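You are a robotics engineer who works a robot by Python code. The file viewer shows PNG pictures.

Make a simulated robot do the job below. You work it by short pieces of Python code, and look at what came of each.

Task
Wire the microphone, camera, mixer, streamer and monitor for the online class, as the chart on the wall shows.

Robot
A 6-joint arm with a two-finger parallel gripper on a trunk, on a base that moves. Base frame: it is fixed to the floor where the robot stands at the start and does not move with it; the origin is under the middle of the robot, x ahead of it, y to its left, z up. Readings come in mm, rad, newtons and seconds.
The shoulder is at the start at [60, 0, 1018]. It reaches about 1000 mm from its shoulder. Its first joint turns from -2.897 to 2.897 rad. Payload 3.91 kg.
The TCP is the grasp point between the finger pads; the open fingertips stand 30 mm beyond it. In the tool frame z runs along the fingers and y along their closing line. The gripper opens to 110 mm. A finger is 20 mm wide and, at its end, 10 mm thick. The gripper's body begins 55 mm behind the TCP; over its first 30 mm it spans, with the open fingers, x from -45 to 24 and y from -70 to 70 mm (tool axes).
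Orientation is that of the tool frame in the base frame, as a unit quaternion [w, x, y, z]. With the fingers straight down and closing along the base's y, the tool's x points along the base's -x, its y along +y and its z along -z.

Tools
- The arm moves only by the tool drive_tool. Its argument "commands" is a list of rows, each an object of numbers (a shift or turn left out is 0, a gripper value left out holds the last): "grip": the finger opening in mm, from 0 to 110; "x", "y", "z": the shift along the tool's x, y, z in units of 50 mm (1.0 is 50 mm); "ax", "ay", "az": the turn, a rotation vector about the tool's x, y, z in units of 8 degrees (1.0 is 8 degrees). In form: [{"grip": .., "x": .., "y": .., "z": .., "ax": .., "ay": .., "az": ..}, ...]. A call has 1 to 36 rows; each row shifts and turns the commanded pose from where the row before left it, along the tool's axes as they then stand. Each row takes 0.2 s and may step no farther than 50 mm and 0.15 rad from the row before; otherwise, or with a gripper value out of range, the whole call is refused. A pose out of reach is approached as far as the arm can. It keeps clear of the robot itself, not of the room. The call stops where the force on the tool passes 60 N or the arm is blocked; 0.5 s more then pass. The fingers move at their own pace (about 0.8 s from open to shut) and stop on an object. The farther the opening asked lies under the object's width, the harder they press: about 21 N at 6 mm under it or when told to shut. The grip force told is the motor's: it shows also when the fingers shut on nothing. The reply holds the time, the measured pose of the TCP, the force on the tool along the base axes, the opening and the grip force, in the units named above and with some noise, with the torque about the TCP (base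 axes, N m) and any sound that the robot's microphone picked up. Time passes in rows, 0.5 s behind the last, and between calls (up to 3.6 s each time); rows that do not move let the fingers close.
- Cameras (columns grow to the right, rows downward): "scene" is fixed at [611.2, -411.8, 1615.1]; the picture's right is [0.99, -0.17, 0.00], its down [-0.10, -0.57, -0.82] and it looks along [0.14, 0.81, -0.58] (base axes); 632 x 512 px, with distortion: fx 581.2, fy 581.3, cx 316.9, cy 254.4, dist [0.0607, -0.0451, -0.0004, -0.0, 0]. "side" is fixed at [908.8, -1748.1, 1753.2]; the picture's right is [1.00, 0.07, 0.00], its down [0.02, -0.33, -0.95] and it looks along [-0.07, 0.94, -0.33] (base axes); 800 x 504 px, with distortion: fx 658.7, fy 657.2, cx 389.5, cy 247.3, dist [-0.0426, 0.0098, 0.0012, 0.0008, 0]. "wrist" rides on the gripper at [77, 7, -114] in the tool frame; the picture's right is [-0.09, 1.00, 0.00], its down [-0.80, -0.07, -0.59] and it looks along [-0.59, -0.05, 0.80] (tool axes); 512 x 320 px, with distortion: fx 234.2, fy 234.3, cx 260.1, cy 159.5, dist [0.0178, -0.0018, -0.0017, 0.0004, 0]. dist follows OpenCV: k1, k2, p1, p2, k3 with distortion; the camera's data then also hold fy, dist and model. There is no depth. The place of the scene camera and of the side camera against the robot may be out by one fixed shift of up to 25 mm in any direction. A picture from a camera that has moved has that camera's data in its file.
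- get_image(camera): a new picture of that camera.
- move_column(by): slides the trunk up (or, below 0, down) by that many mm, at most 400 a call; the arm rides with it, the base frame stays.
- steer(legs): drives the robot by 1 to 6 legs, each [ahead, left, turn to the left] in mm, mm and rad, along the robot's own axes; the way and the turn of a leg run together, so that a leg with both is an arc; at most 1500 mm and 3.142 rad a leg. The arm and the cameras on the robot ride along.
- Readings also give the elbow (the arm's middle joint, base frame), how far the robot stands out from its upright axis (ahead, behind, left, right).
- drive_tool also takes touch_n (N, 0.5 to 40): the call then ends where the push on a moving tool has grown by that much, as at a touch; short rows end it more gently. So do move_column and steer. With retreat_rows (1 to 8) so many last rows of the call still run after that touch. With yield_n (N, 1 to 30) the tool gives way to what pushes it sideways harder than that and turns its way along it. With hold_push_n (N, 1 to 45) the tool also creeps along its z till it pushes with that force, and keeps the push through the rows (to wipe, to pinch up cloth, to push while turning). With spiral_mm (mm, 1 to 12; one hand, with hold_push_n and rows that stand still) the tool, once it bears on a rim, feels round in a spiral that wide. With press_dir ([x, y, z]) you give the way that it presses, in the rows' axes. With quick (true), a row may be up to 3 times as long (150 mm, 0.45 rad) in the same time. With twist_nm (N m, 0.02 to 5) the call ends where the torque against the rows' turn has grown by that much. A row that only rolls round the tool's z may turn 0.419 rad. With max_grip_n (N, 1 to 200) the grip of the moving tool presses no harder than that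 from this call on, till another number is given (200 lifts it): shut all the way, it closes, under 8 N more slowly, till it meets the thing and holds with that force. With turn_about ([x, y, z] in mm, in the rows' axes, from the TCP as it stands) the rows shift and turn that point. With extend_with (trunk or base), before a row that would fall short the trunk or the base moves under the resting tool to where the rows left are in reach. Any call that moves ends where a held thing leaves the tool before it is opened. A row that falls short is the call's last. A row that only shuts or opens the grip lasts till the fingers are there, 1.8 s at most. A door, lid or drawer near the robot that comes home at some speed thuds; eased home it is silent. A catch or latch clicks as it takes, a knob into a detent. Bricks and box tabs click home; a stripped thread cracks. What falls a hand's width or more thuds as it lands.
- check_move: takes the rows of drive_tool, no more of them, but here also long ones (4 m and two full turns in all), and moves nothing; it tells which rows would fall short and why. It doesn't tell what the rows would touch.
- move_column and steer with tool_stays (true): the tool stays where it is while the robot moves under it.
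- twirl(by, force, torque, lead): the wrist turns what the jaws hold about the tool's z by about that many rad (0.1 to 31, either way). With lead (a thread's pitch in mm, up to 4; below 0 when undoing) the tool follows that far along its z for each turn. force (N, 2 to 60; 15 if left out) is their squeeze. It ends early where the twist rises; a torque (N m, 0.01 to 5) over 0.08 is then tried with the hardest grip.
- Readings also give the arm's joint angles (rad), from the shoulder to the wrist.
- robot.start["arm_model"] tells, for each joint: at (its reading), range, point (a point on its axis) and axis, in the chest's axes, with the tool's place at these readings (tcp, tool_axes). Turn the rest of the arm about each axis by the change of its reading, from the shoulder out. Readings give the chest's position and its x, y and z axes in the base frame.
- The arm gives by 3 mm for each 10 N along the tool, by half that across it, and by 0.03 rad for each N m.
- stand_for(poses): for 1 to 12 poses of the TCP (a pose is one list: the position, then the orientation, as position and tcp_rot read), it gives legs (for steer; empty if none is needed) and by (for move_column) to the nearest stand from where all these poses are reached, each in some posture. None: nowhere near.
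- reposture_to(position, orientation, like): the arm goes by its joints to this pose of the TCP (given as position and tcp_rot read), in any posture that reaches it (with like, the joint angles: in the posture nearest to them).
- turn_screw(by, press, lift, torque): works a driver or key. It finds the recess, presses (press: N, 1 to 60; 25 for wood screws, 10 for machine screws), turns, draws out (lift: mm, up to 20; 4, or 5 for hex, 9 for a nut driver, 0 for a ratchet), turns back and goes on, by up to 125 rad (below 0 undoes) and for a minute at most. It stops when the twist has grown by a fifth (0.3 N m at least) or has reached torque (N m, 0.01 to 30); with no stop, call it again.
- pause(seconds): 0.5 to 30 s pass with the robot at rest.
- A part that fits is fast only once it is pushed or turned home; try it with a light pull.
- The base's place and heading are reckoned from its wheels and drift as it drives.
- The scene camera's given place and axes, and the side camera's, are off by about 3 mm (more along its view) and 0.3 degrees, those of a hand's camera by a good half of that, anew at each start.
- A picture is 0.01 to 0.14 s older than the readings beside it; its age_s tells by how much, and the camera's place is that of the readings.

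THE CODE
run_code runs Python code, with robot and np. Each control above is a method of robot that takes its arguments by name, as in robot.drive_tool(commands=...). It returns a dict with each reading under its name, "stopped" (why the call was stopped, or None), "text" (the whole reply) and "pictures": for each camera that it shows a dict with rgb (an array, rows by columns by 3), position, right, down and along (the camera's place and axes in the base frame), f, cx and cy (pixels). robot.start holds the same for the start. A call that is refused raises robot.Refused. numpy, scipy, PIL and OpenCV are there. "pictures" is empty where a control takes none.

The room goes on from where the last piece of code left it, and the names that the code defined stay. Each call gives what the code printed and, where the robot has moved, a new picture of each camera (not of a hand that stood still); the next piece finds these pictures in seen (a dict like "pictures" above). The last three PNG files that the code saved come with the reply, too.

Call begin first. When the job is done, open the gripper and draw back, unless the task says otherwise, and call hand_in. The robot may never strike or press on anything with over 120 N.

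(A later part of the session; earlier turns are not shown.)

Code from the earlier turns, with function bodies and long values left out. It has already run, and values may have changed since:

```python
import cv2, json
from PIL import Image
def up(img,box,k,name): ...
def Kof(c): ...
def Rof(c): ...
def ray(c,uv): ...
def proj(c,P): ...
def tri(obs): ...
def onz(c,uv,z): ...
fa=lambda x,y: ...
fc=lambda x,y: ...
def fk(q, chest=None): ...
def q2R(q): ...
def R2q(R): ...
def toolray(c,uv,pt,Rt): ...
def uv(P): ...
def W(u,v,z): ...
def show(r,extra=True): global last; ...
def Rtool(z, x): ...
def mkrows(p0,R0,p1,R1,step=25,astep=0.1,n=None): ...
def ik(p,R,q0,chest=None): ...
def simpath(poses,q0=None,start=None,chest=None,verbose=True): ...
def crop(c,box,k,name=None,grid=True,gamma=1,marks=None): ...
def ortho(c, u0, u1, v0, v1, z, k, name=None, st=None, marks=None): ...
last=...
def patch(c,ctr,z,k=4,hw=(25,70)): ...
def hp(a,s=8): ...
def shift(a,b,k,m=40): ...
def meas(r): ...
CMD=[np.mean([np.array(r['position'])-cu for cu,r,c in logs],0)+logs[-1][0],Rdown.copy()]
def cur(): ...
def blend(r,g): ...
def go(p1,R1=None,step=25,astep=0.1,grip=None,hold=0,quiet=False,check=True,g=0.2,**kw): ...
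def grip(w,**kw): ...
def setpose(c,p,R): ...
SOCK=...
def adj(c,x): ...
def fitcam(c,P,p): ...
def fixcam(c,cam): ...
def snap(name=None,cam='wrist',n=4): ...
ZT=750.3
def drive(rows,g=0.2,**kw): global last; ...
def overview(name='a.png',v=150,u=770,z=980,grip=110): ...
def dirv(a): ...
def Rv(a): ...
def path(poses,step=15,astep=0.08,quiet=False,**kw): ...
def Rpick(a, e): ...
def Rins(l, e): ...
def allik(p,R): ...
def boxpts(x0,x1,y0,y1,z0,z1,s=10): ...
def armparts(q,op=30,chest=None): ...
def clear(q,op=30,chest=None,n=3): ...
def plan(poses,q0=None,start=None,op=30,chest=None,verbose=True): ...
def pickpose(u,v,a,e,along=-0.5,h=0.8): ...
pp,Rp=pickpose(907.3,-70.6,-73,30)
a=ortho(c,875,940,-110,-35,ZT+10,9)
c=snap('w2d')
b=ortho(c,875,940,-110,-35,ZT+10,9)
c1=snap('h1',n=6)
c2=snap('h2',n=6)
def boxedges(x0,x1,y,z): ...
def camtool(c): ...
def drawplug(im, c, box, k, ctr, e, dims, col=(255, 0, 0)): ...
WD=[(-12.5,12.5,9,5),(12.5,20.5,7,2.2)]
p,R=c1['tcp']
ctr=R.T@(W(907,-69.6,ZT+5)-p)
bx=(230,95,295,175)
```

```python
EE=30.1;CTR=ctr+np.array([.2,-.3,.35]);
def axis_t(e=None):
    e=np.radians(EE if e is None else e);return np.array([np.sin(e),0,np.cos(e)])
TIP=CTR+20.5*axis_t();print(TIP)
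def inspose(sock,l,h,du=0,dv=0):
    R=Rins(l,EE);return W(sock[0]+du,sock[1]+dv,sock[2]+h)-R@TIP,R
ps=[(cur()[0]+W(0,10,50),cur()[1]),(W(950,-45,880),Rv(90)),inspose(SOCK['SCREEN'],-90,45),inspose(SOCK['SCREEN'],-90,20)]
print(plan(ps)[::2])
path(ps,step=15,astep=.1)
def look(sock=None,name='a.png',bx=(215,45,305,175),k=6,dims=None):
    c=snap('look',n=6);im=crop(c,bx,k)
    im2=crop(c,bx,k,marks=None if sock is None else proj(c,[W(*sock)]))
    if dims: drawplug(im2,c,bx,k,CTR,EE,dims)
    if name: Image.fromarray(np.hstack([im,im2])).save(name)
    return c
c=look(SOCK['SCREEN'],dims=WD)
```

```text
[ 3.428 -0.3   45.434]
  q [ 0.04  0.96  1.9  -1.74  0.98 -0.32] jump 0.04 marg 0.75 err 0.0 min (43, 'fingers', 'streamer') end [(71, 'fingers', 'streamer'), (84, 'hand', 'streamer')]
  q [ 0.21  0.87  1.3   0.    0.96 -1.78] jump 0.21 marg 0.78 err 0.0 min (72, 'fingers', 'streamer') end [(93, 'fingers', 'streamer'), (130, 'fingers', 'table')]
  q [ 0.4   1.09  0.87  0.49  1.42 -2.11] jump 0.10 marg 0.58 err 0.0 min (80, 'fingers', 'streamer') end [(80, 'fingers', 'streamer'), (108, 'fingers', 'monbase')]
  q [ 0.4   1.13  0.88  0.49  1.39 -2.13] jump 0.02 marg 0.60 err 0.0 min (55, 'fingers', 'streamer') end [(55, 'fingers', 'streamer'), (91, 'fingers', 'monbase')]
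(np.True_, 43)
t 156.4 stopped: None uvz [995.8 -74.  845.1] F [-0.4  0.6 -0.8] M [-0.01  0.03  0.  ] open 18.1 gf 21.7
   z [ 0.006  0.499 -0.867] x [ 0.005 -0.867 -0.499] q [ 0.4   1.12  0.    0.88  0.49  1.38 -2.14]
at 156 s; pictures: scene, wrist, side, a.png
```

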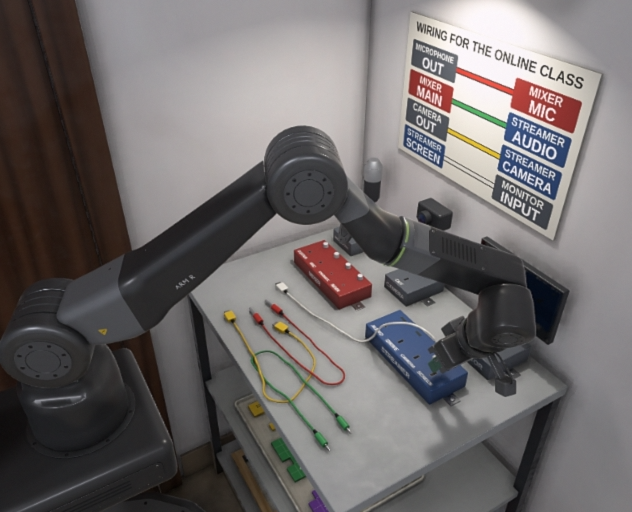

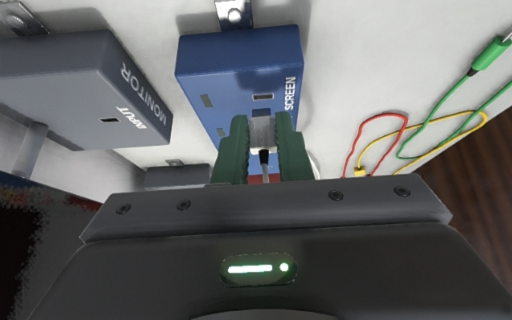

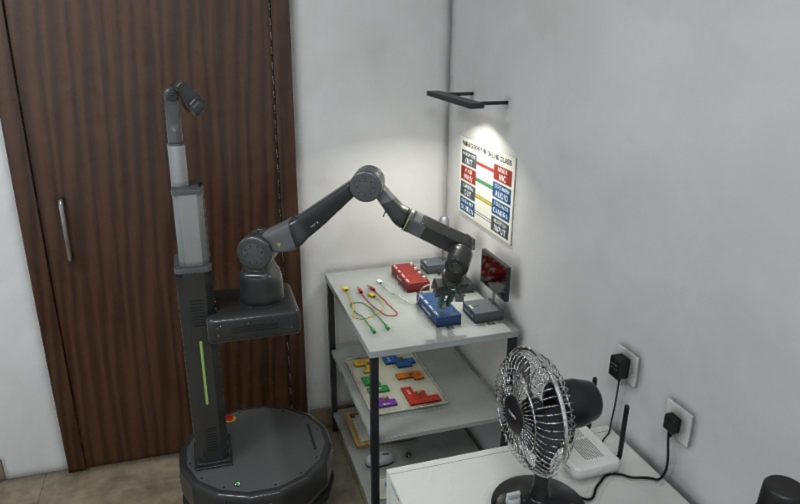

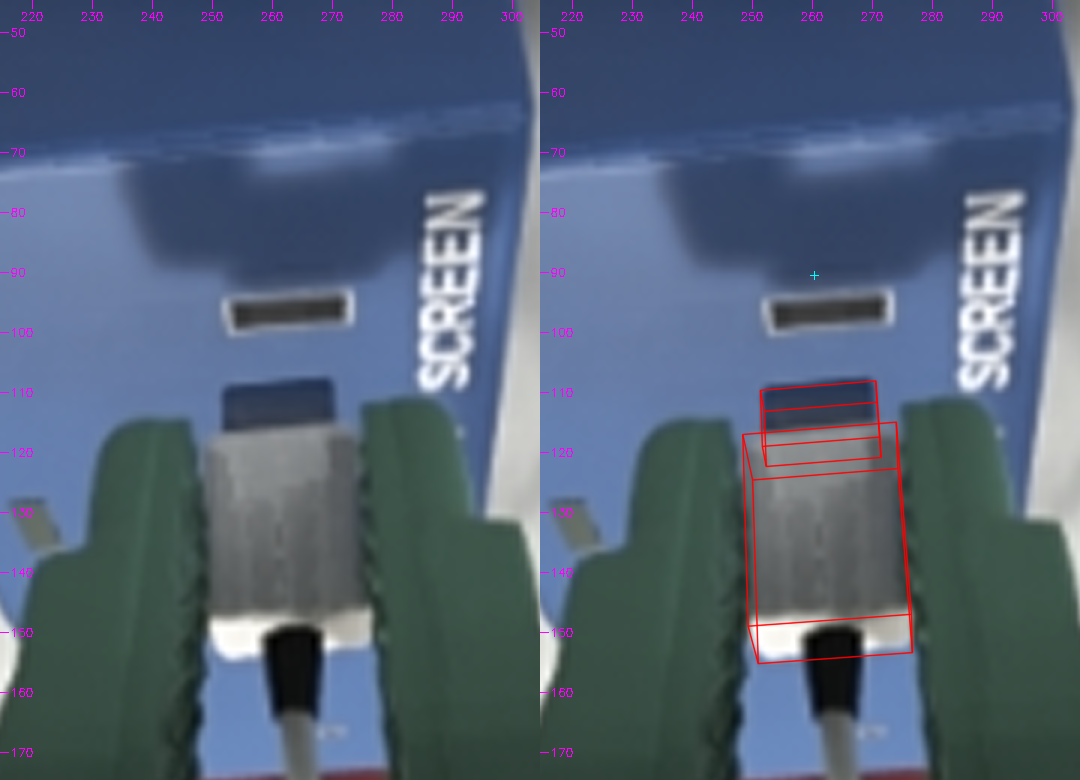

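```python
def findsock(c,guess,hw=(10,5.5),search=6,k=8,dbg=False):
    # centre of point symmetry in a top-down patch; returns pixel and uvz on the guessed plane
    u,v,z=guess;m=max(hw)+search+3
    im=ortho(c,u-m,u+m,v-m,v+m,z,k,st=0).astype(np.float32);g=im.min(2)
    n=g.shape[0];hy,hx=int(hw[0]*k),int(hw[1]*k);best=(-9,0,0);sc={}
    def score(y,x):
        if (y,x) not in sc:
            a=g[y-hy:y+hy,x-hx:x+hx];a=a-a.mean();b=a[::-1,::-1]
            cen=a[hy-k:hy+k,hx-k:hx+k].mean()
            sc[(y,x)]=float((a*b).sum()/(a*a).sum())-(0.5 if cen>0 else 0)
        return sc[(y,x)]
    S_=int(search*k)
    best=max((score(y,x),y,x) for y in range(n//2-S_,n//2+S_+1,3) for x in range(n//2-S_,n//2+S_+1,3))
    best=max((score(y,x),y,x) for y in range(best[1]-3,best[1]+4) for x in range(best[2]-3,best[2]+4))
    P=np.array([u+m-best[1]/k,v+m-best[2]/k,z])
    vis=im.astype(np.uint8).copy();cv2.drawMarker(vis,(best[2],best[1]),(255,0,0),cv2.MARKER_CROSS,11,1)
    return proj(c,[W(*P)])[0],P,best[0],vis
def survey(guess,offs,hw=(10,5.5),search=5,name='a.png',back=True):
    p0,R0=cur();obs=[];vis=[]
    for o in offs:
        go(p0+W(*o),R0,step=10,quiet=True,g=0)
        c=snap(n=4);setpose(c,*cur())
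        px_,P,q,vi=findsock(c,guess,hw,search);obs.append((c,px_));vis.append(vi);print(o,px_.round(2),P.round(2),round(q,2))
    if back: go(p0,R0,step=10,quiet=True,g=0)
    P,e=tri(obs);print('tri',uv(P).round(2),e)
    Image.fromarray(np.hstack(vis)).save(name)
    return uv(P),obs
g0=uv(onz(c,(262.7,96.5),786));print(g0)
Ps,obs=survey(g0,[(0,0,0),(-35,0,0),(35,0,0),(0,25,0),(0,25,-12),(0,0,-10)])
```

```text
[994.841 -44.946 786.   ]
(0, 0, 0) [262.63  96.61] [994.84 -43.7  786.  ] 0.88
(-35, 0, 0) [218.33  98.63] [995.34 -45.7  786.  ] 0.94
(35, 0, 0) [306.57  91.24] [995.09 -45.7  786.  ] 0.95
(0, 25, 0) [259.82  70.54] [994.97 -46.7  786.  ] 0.58
(0, 25, -12) [260.69  85.57] [994.97 -45.45 786.  ] 0.54
(0, 0, -10) [261.67 110.21] [996.34 -39.57 786.  ] 0.63
tri [995.11 -49.02 789.66] [0.61, 1.07, 1.07, 1.03, 0.5, 2.66]
at 163 s; pictures: scene, wrist, side, a.png
```

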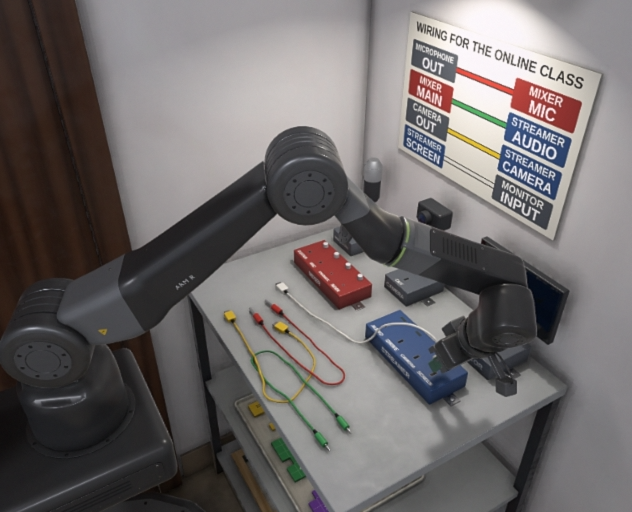

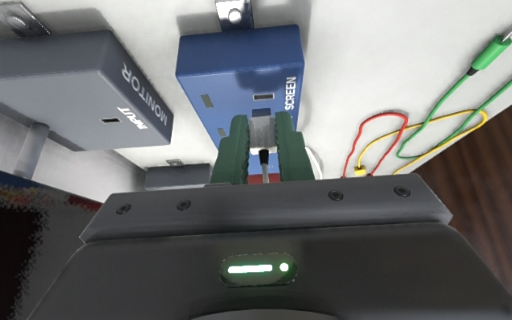

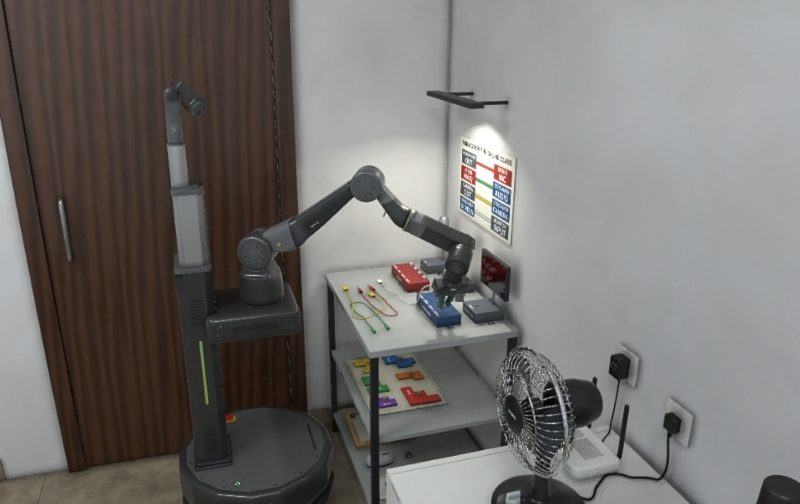

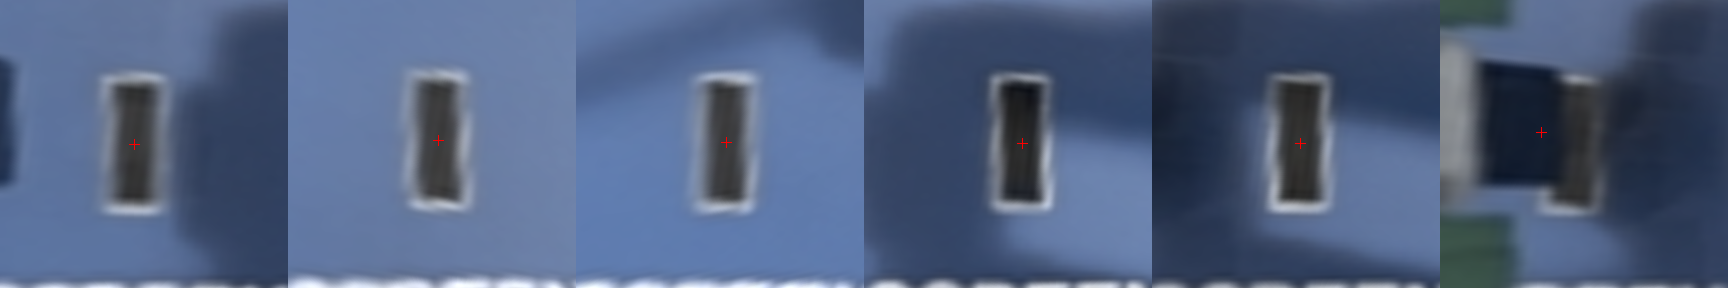

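```python
SK=np.array([995.0,-45.5,786])
p,R=inspose(SK,-90,8,dv=10);go(p,R,step=8,g=0)
r=go(p-[0,0,14],R,step=1,touch_n=2,g=0)
tipw=uv(cur()[0]+cur()[1]@TIP);print('tip',tipw)
c=snap('t1',n=6);setpose(c,*cur())
px_,P,q,vi=findsock(c,(SK[0],SK[1],tipw[2]),search=4);print(px_,P,q)
ortho(c,SK[0]-20,SK[0]+20,SK[1]-15,SK[1]+25,tipw[2],20,'a.png',marks=[P,tipw,tipw-[0,2.2,0]])
crop(c,(235,80,290,135),14,'b.png')
```

```text
t 164.3 stopped: None uvz [995.  -57.2 834.2] F [-0.7  0.4 -0.7] M [ 0.02 -0.02  0.02] open 18.1 gf 21.1
   z [ 0.003  0.499 -0.866] x [ 0.004 -0.866 -0.499] q [ 0.38  1.12  0.    0.92  0.5   1.34 -2.13]
   err [ 0.3 -1.9 -0.8] 0.31
t 165.8 stopped: stopped in row 5: the force on the tool changed by as much as was asked; the commanded pose now lies on the row's line, as far along as the tool got uvz [994.2 -56.7 833.5] F [0.  1.2 0.3] M [-0.   -0.01  0.01] open 18.1 gf 21.0
   z [ 0.004  0.502 -0.865] x [ 0.003 -0.865 -0.502] q [ 0.38  1.13  0.    0.92  0.5   1.34 -2.13]
   err [-0.5 -1.3 12.5] 0.27
tip [995.    -35.5   792.473]
[262.05  105.688] [993.875 -41.25  792.473] 0.4837058186531067
at 166 s; pictures: scene, wrist, side, a.png, b.png
```

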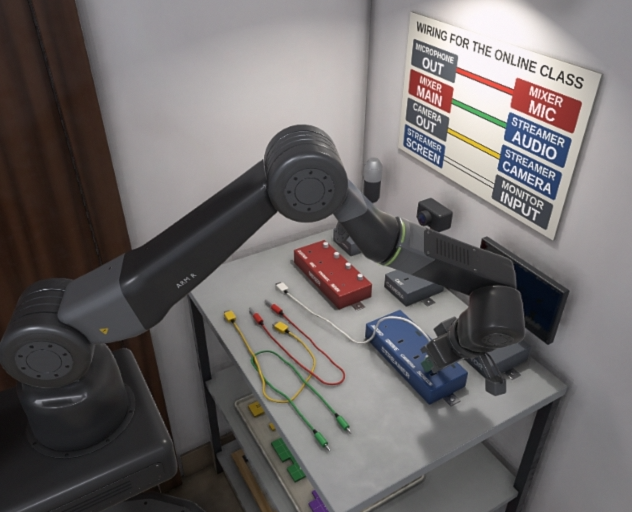

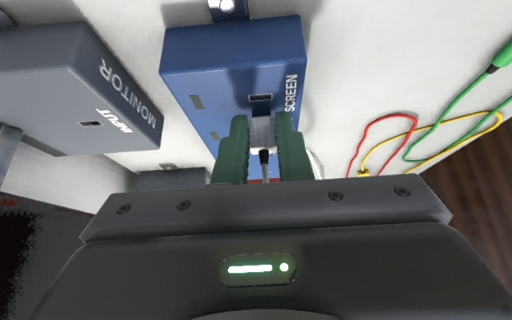

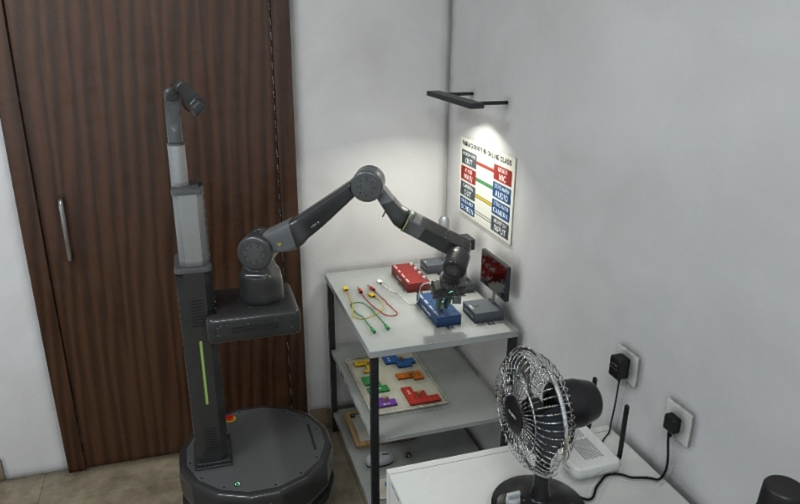

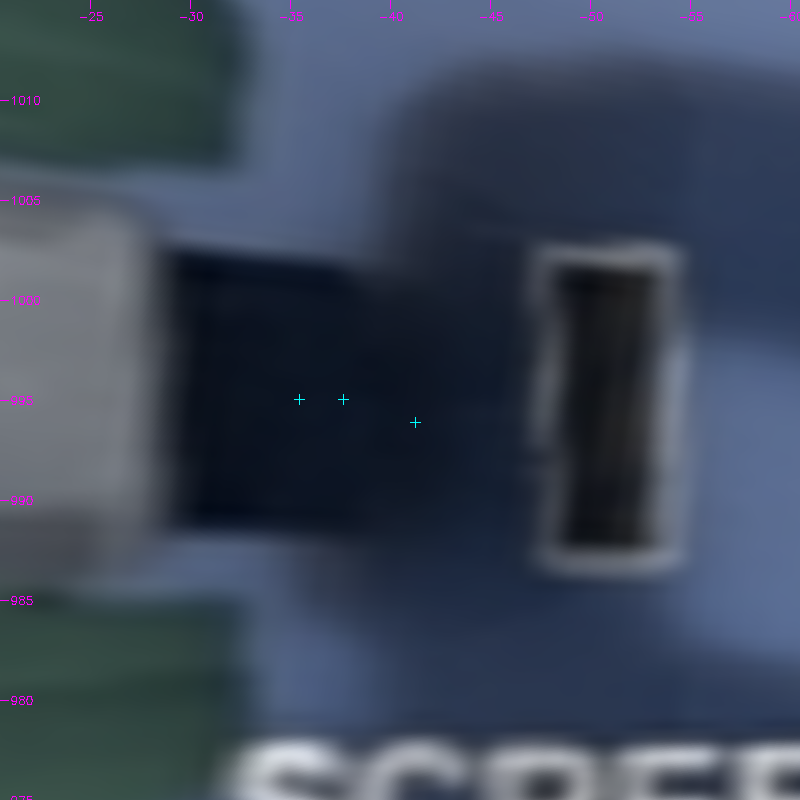

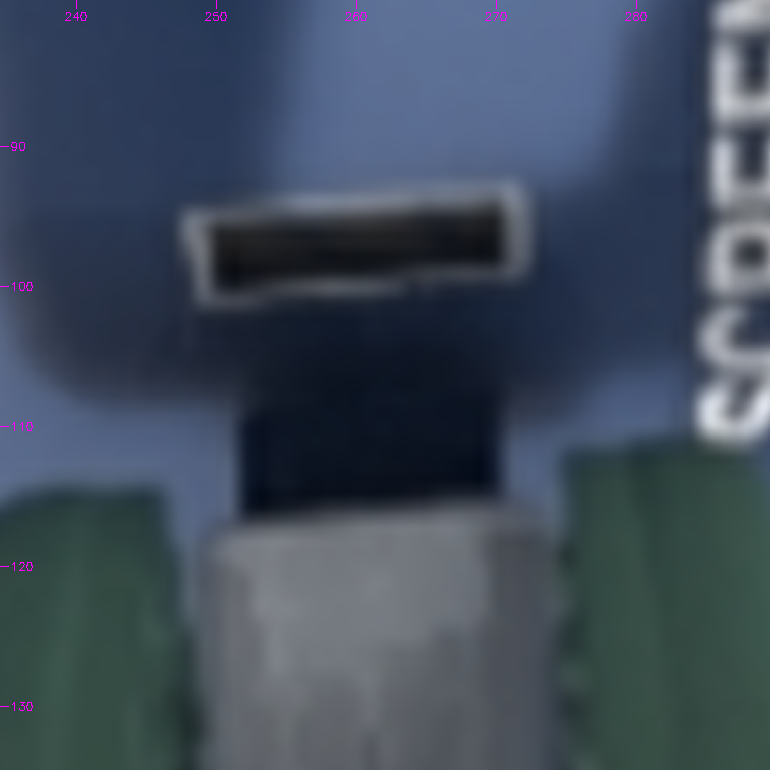

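```python
p0,R=cur()
go(p0+[0,0,4],R,g=0,quiet=True)
go(p0+W(-0.45,-14.9,3),R,step=5,g=0)
def lookz(name,z,ctr=None,marks=None,k=20,hw=18,gamma=.75):
    c=snap('t1',n=8);setpose(c,*cur());t=uv(cur()[0]+cur()[1]@TIP)
    if ctr is None: ctr=t
    im=ortho(c,ctr[0]-hw,ctr[0]+hw,ctr[1]-hw,ctr[1]+hw,z,k,marks=[t] if marks is None else marks)
    im=(255*(im/255.)**gamma).astype(np.uint8)
    b=crop(c,(235,85,235+51,85+51),im.shape[0]/51,gamma=gamma)
    n=min(b.shape[0],im.shape[0])
    Image.fromarray(np.hstack([im[:n],b[:n]])).save(name);print('tip',t.round(2));return c
lookz('a.png',792.4)
r=go(cur()[0]-[0,0,8],R,step=0.7,touch_n=2.5,g=0)
lookz('b.png',792.4)
```

```text
t 167.3 stopped: None uvz [994.8 -70.6 835. ] F [-0.3 -1.  -0.9] M [-0.02  0.02  0.03] open 18.1 gf 20.4
   z [ 0.002  0.503 -0.864] x [ 0.005 -0.864 -0.503] q [ 0.4   1.13  0.    0.89  0.49  1.36 -2.14]
   err [ 0.5 -0.4 -1.5] 0.34
tip [994.55 -50.4  795.47]
t 169.6 stopped: stopped in row 9: the force on the tool changed by as much as was asked; the commanded pose now lies on the row's line, as far along as the tool got uvz [995.2 -71.3 831.9] F [-0.3  0.3 -0.2] M [0.   0.01 0.02] open 18.1 gf 20.9
   z [ 0.002  0.501 -0.866] x [ 0.003 -0.866 -0.501] q [ 0.4   1.14  0.    0.89  0.49  1.36 -2.14]
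   err [ 0.9 -1.   3.4] 0.23
tip [994.55 -50.4  790.87]
at 170 s; pictures: scene, wrist, side, a.png, b.png
```

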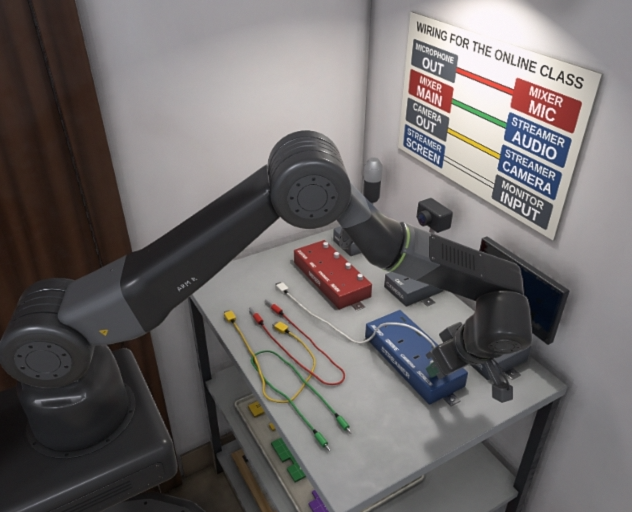

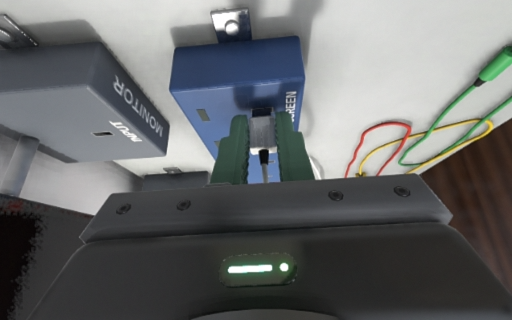

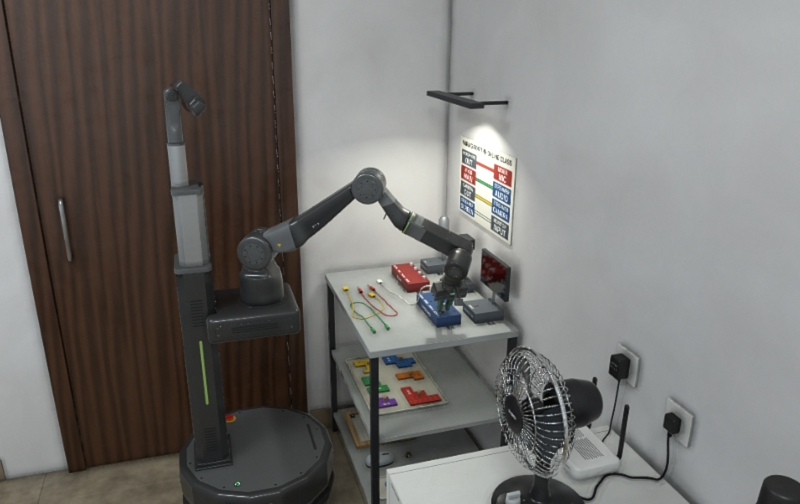

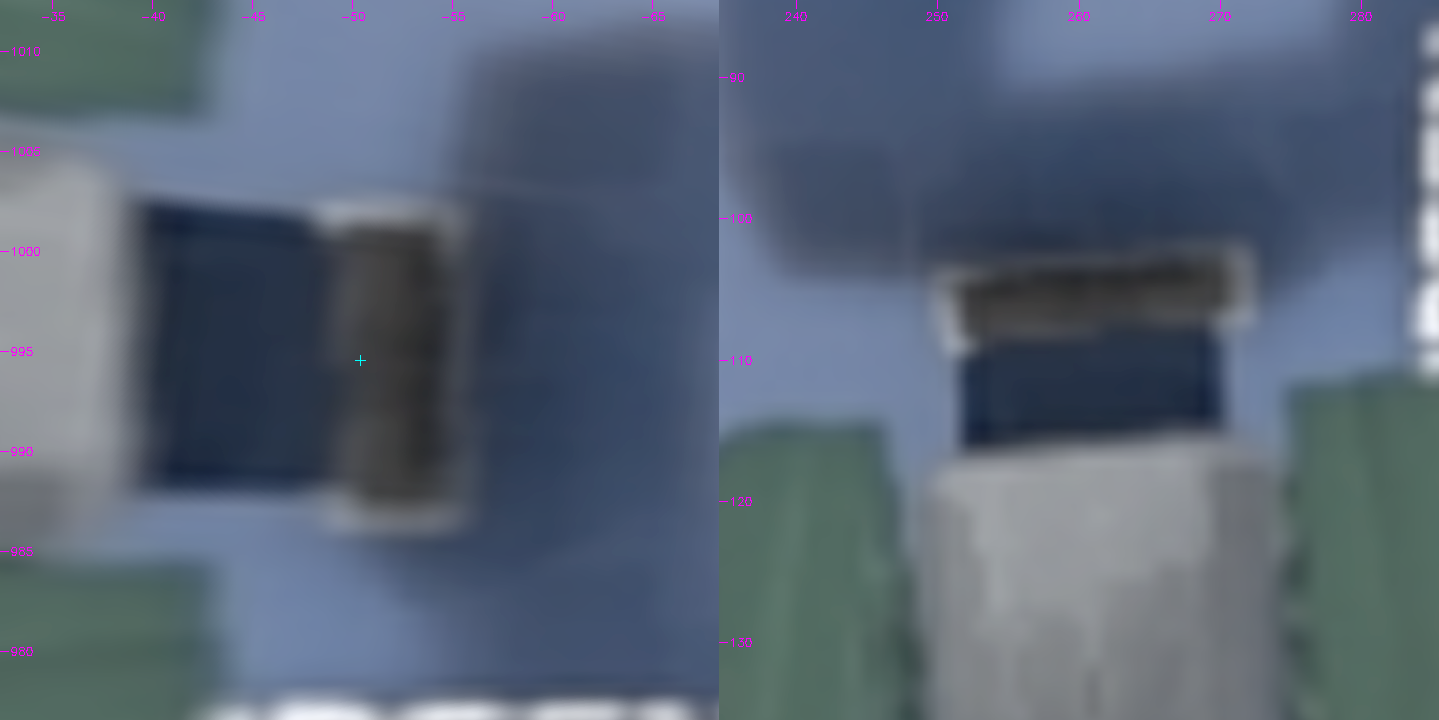

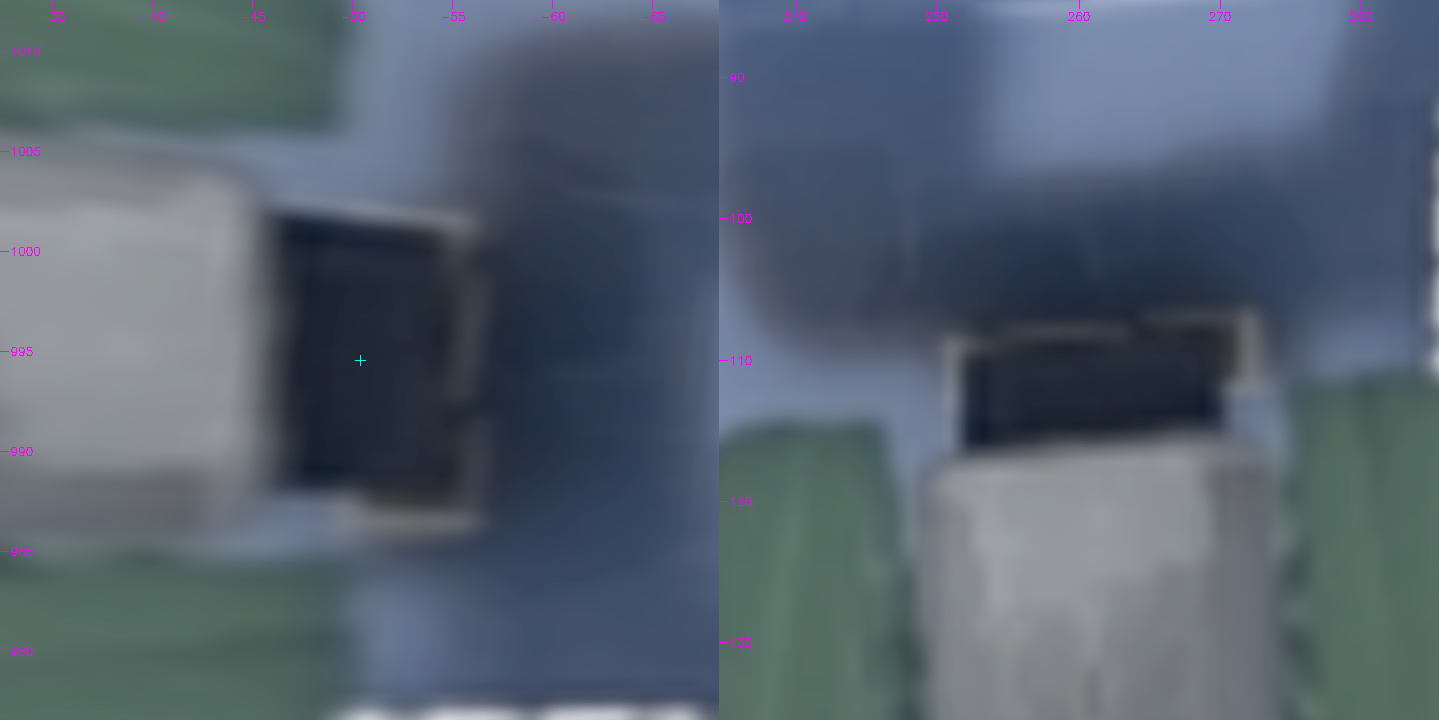

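```python
go(cur()[0]+W(-0.7,-0.3,2.5),g=0,quiet=True)
r=go(cur()[0]-[0,0,9],step=0.7,touch_n=4,g=0)
lookz('b.png',791.5)
```

```text
t 172.5 stopped: stopped in row 9: the force on the tool changed by as much as was asked; the commanded pose now lies on the row's line, as far along as the tool got uvz [993.7 -71.1 830.6] F [0.1 1.1 1. ] M [ 0.03 -0.04  0.01] open 18.1 gf 21.2
   z [ 0.002  0.503 -0.864] x [ 0.005 -0.864 -0.503] q [ 0.4   1.14  0.    0.89  0.5   1.35 -2.15]
   err [ 0.2 -0.6  5.2] 0.34
tip [993.85 -50.7  789.57]
at 173 s; pictures: scene, wrist, side, b.png
```

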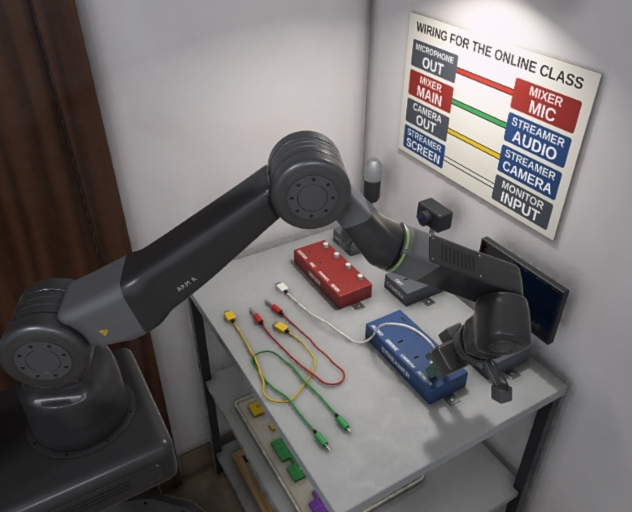

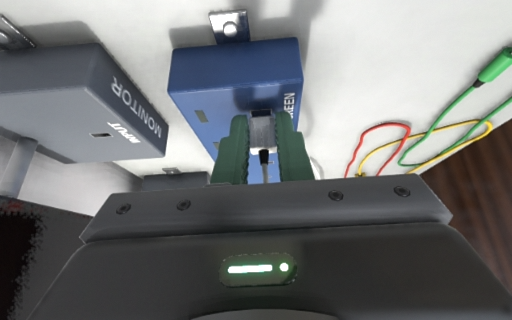

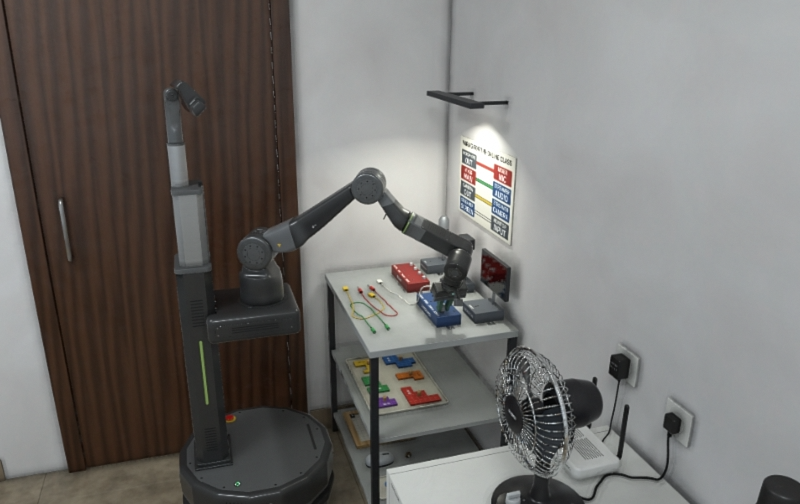

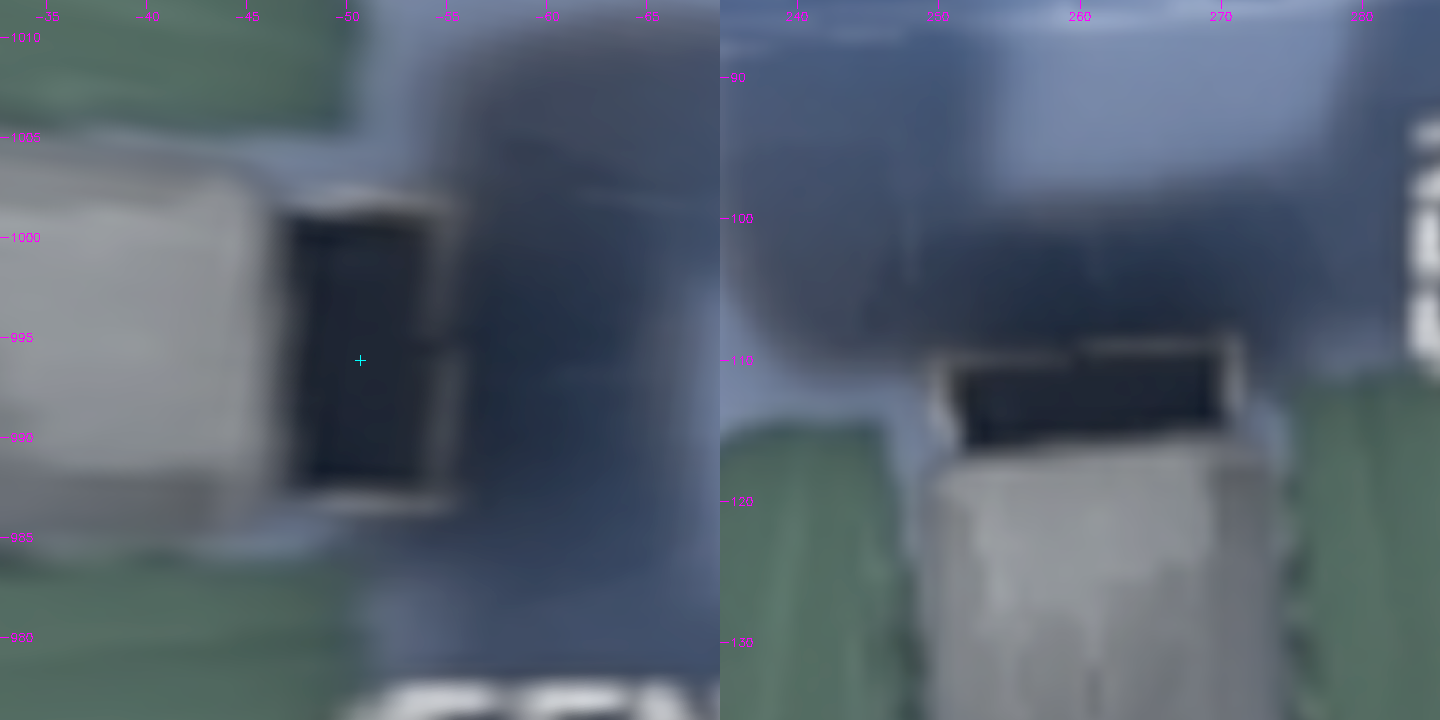

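```python
def push(n,rows=10,**kw):
    z0=cur()[0][2]
    r=drive([dict(x=0.) for _ in range(rows)],hold_push_n=n,press_dir=[float(x) for x in axis_t()],**kw)
    show(r,False);print('   tip',uv(cur()[0]+cur()[1]@TIP).round(1),'|',r['text'].split('\n')[-1][:300]);return r
r=push(12)
print(r['text'])
lookz('b.png',791.5)
```

```text
t 174.7 stopped: None uvz [993.7 -71.2 823.9] F [2.8 2.2 6. ] M [ 0.21 -0.11 -0.06] open 18.1 gf 21.0
   >> heard: snap
   tip [994.3 -51.1 783. ] | heard: snap
t: 174.7
position: [953.2, 289.6, 823.9]
tcp_rot: [-0.152, 0.795, -0.546, -0.215]
contact_force: [1.8, 3.0, 6.0]
mean force: [0.46, 2.3, 8.92]
moment: [0.24, -0.03, -0.06]
opening: 18.1
grip_force: 21.0
joint angles: [0.405, 1.152, 0.0, 0.89, 0.501, 1.351, -2.154]
elbow: [704.9, 261.3, 1238.3]
joints allow a turn about the tool's z of: [5.061, -0.873]
trunk travel left (down, up): [-433.0, 107.0]
robot x, y, heading: [275.9, 254.2, 0.366]
stands out: [728.0, 280.0, 280.0, 372.0]
chest position: [280.1, 254.8, 1017.2]
chest axes: [[0.9343, 0.3565, -0.0015], [-0.3565, 0.9343, 0.0006], [0.0016, -0.0001, 1.0]]
heard: snap
tip [994.28 -51.1  783.03]
at 175 s; pictures: scene, wrist, side, b.png
```

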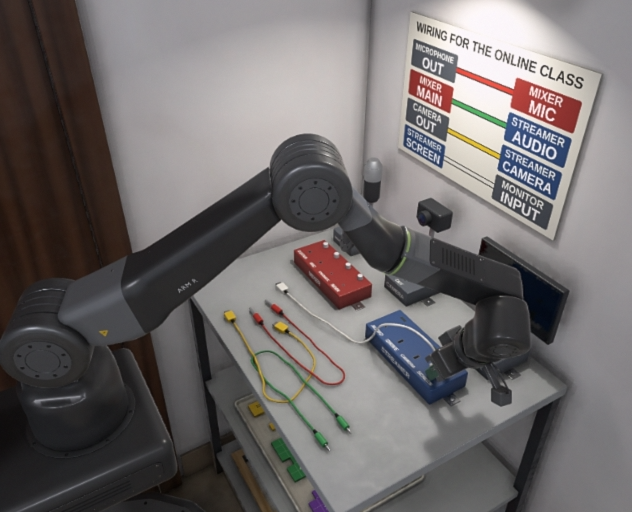

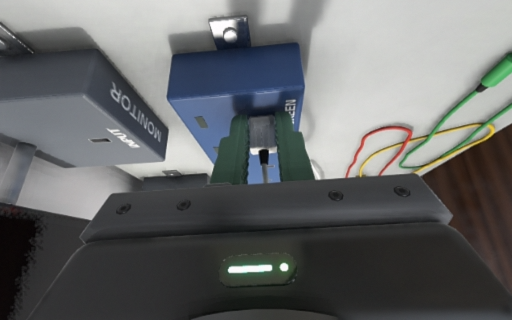

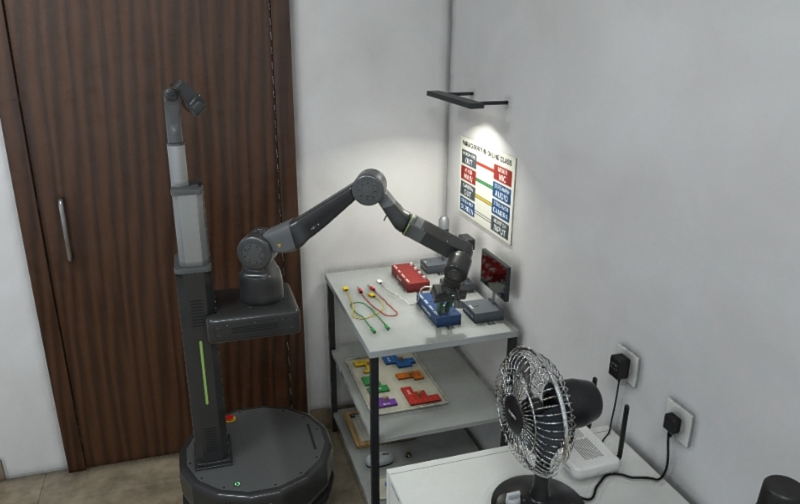

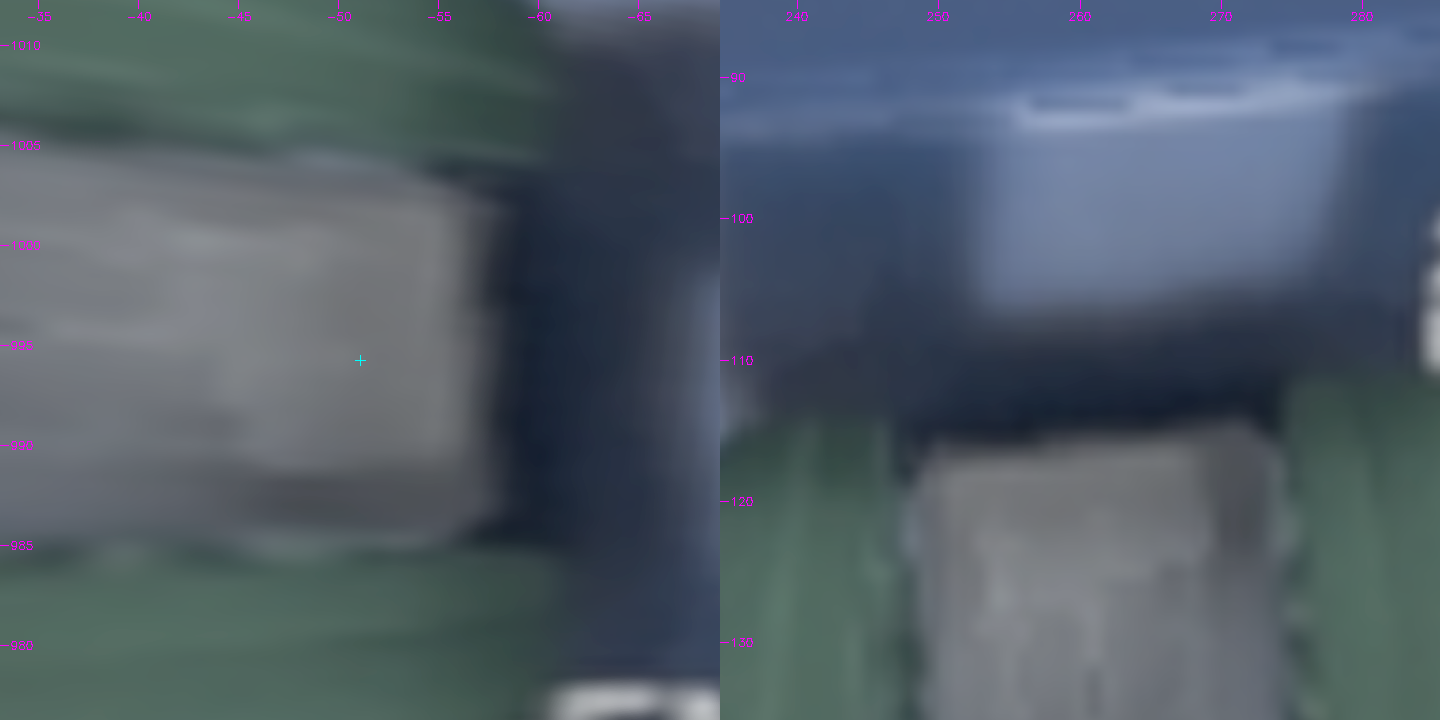

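```python
def meanF():
    r=robot.pause(seconds=0.5);globals()['last']=r
    f=r.get('mean force',r['contact_force']);return uv(f)
def relax(target=0.,n=5,tol=.8):
    for i in range(n):
        F=meanF();print('   F',F.round(1),'z',last['position'][2])
        d=np.array([F[0]*.12,F[1]*.15,(F[2]-target)*.22])
        if abs(F[2]-target)<tol and abs(F[:2]).max()<1.2: break
        d=np.clip(d,-2.5,2.5);go(cur()[0]+W(*d),g=0,quiet=True,check=False)
    return F
r=push(15,6)
relax(0)
F=relax(-3)
c=lookz('b.png',791.5)
```

```text
t 176.1 stopped: None uvz [994.  -71.2 822.9] F [ 1.6  2.  14.5] M [ 0.3   0.05 -0.01] open 18.1 gf 21.0
   tip [994.4 -51.  782.1] | chest axes: [[0.9344, 0.3564, -0.0008], [-0.3564, 0.9344, 0.0005], [0.001, -0.0002, 1.0]]
   F [ 0.7  1.5 14.4] z 822.9
   F [1.2 1.  6.8] z 823.0
   F [1.8 0.4 4.6] z 823.1
   F [2.8 0.1 2.5] z 823.1
   F [ 1.6 -1.7 -0.1] z 823.2
   F [-1.2 -2.1 -0.3] z 823.2
   F [-0.3 -0.2 -0.4] z 823.1
   F [-0.6  0.3  0. ] z 823.1
   F [-1.1 -1.3 -3. ] z 823.2
   F [-0.6 -0.8 -4. ] z 823.2
tip [994.08 -51.24 782.54]
at 185 s; pictures: scene, wrist, side, b.png
```

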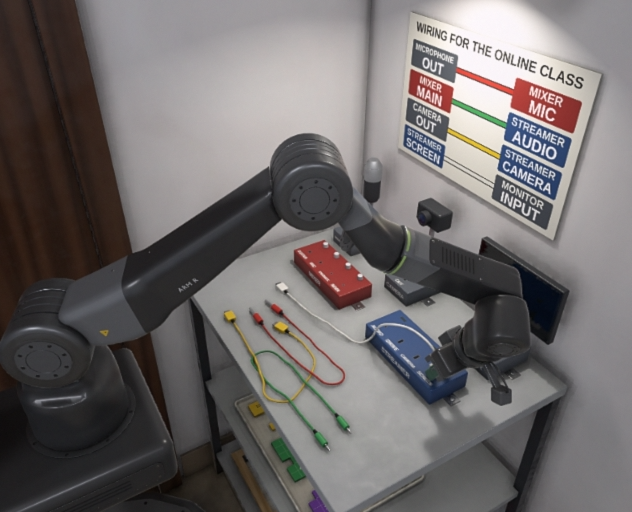

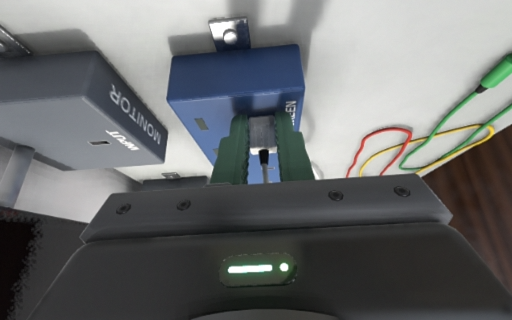

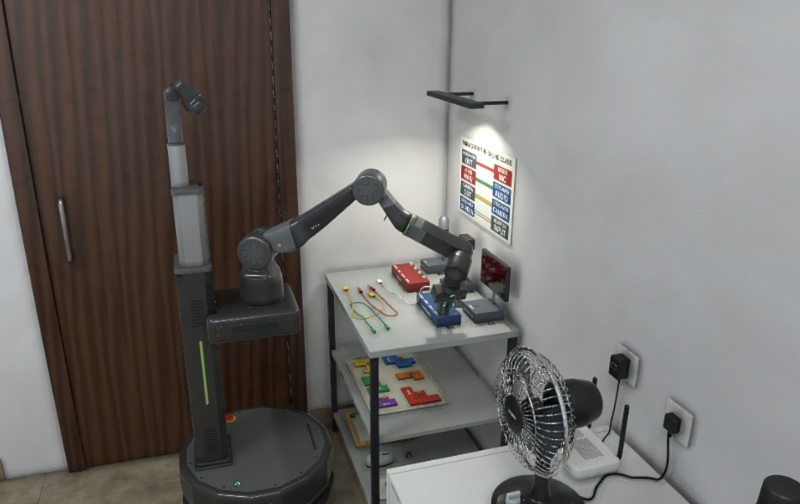

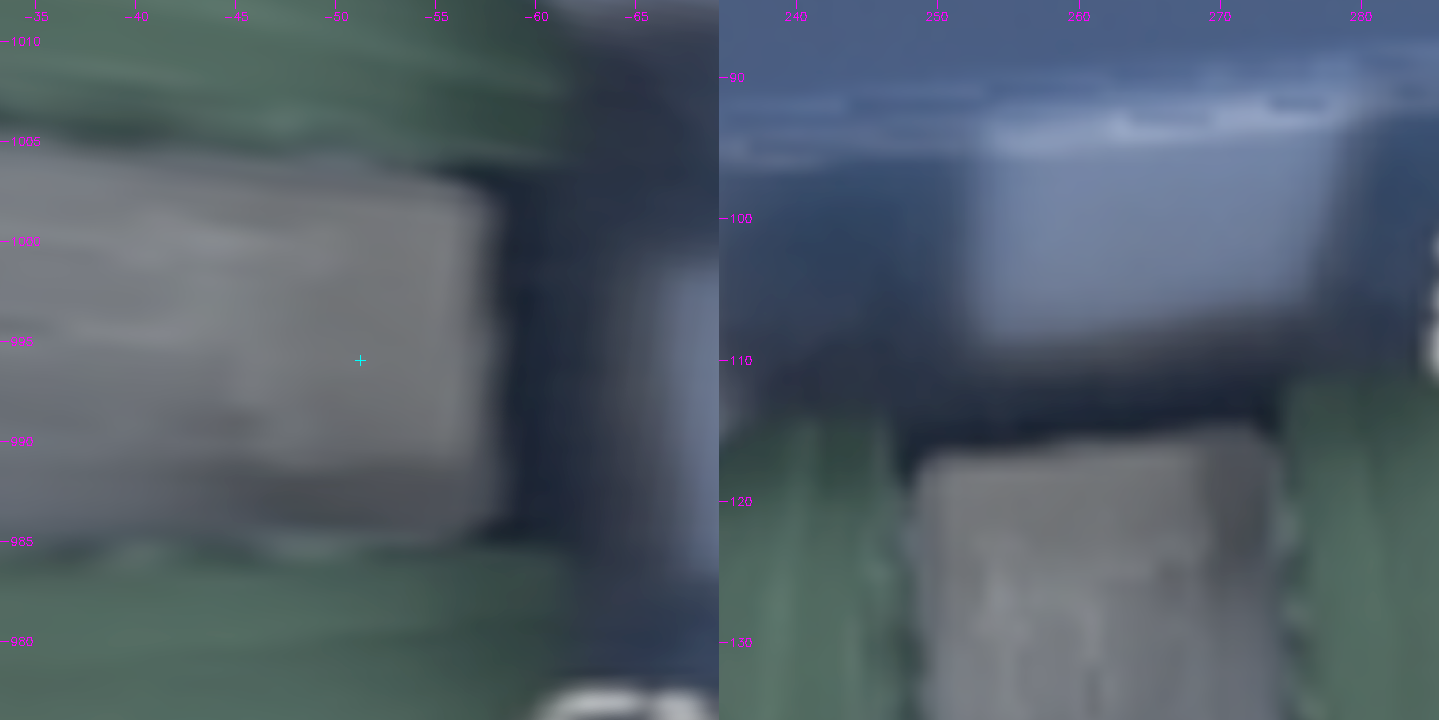

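```python
def release(op=32,back=45,up=40):
    go(cur()[0]-[0,0,2.0],g=0,quiet=True,check=False);print('   F',meanF().round(1))
    go(cur()[0]+[0,0,1.0],g=0,quiet=True,check=False);print('   F',meanF().round(1))
    grip(op);CMD[0],CMD[1]=meas(last)
    p,R=cur();go(p-R[:,2]*back,R,step=8,touch_n=4)
    c=snap('rel',n=6)
    if up: go(cur()[0]+[0,0,up],step=15)
    return c
c=release()
crop(c,(200,20,320,160),7,'a.png',gamma=.8)
```

```text
F [-0.1  0.8  1.9]
   F [2.6 0.1 0.5]
t 187.4 stopped: None uvz [993.8 -71.4 823.2] F [-0.6 -0.2 -0.5] M [0.02 0.   0.03] open 31.7 gf 0.0
t 189.6 stopped: None uvz [993.5 -95.4 862.7] F [ 0.2 -0.3  0.4] M [-0.    0.02 -0.01] open 31.7 gf 0.0
   z [ 0.004  0.502 -0.865] x [ 0.001 -0.865 -0.502] q [ 0.44  1.12  0.    0.84  0.48  1.44 -2.13]
   err [-0.2 -1.3  0.6] 0.16
t 190.6 stopped: None uvz [993.9 -93.  902.9] F [-0.6 -0.6 -0.2] M [ 0.02  0.   -0.01] open 31.7 gf 0.0
   z [ 0.004  0.502 -0.865] x [ 0.001 -0.865 -0.502] q [ 0.43  1.06  0.    0.83  0.48  1.49 -2.1 ]
   err [0.2 1.4 0.7] 0.13
at 191 s; pictures: scene, wrist, side, a.png
```

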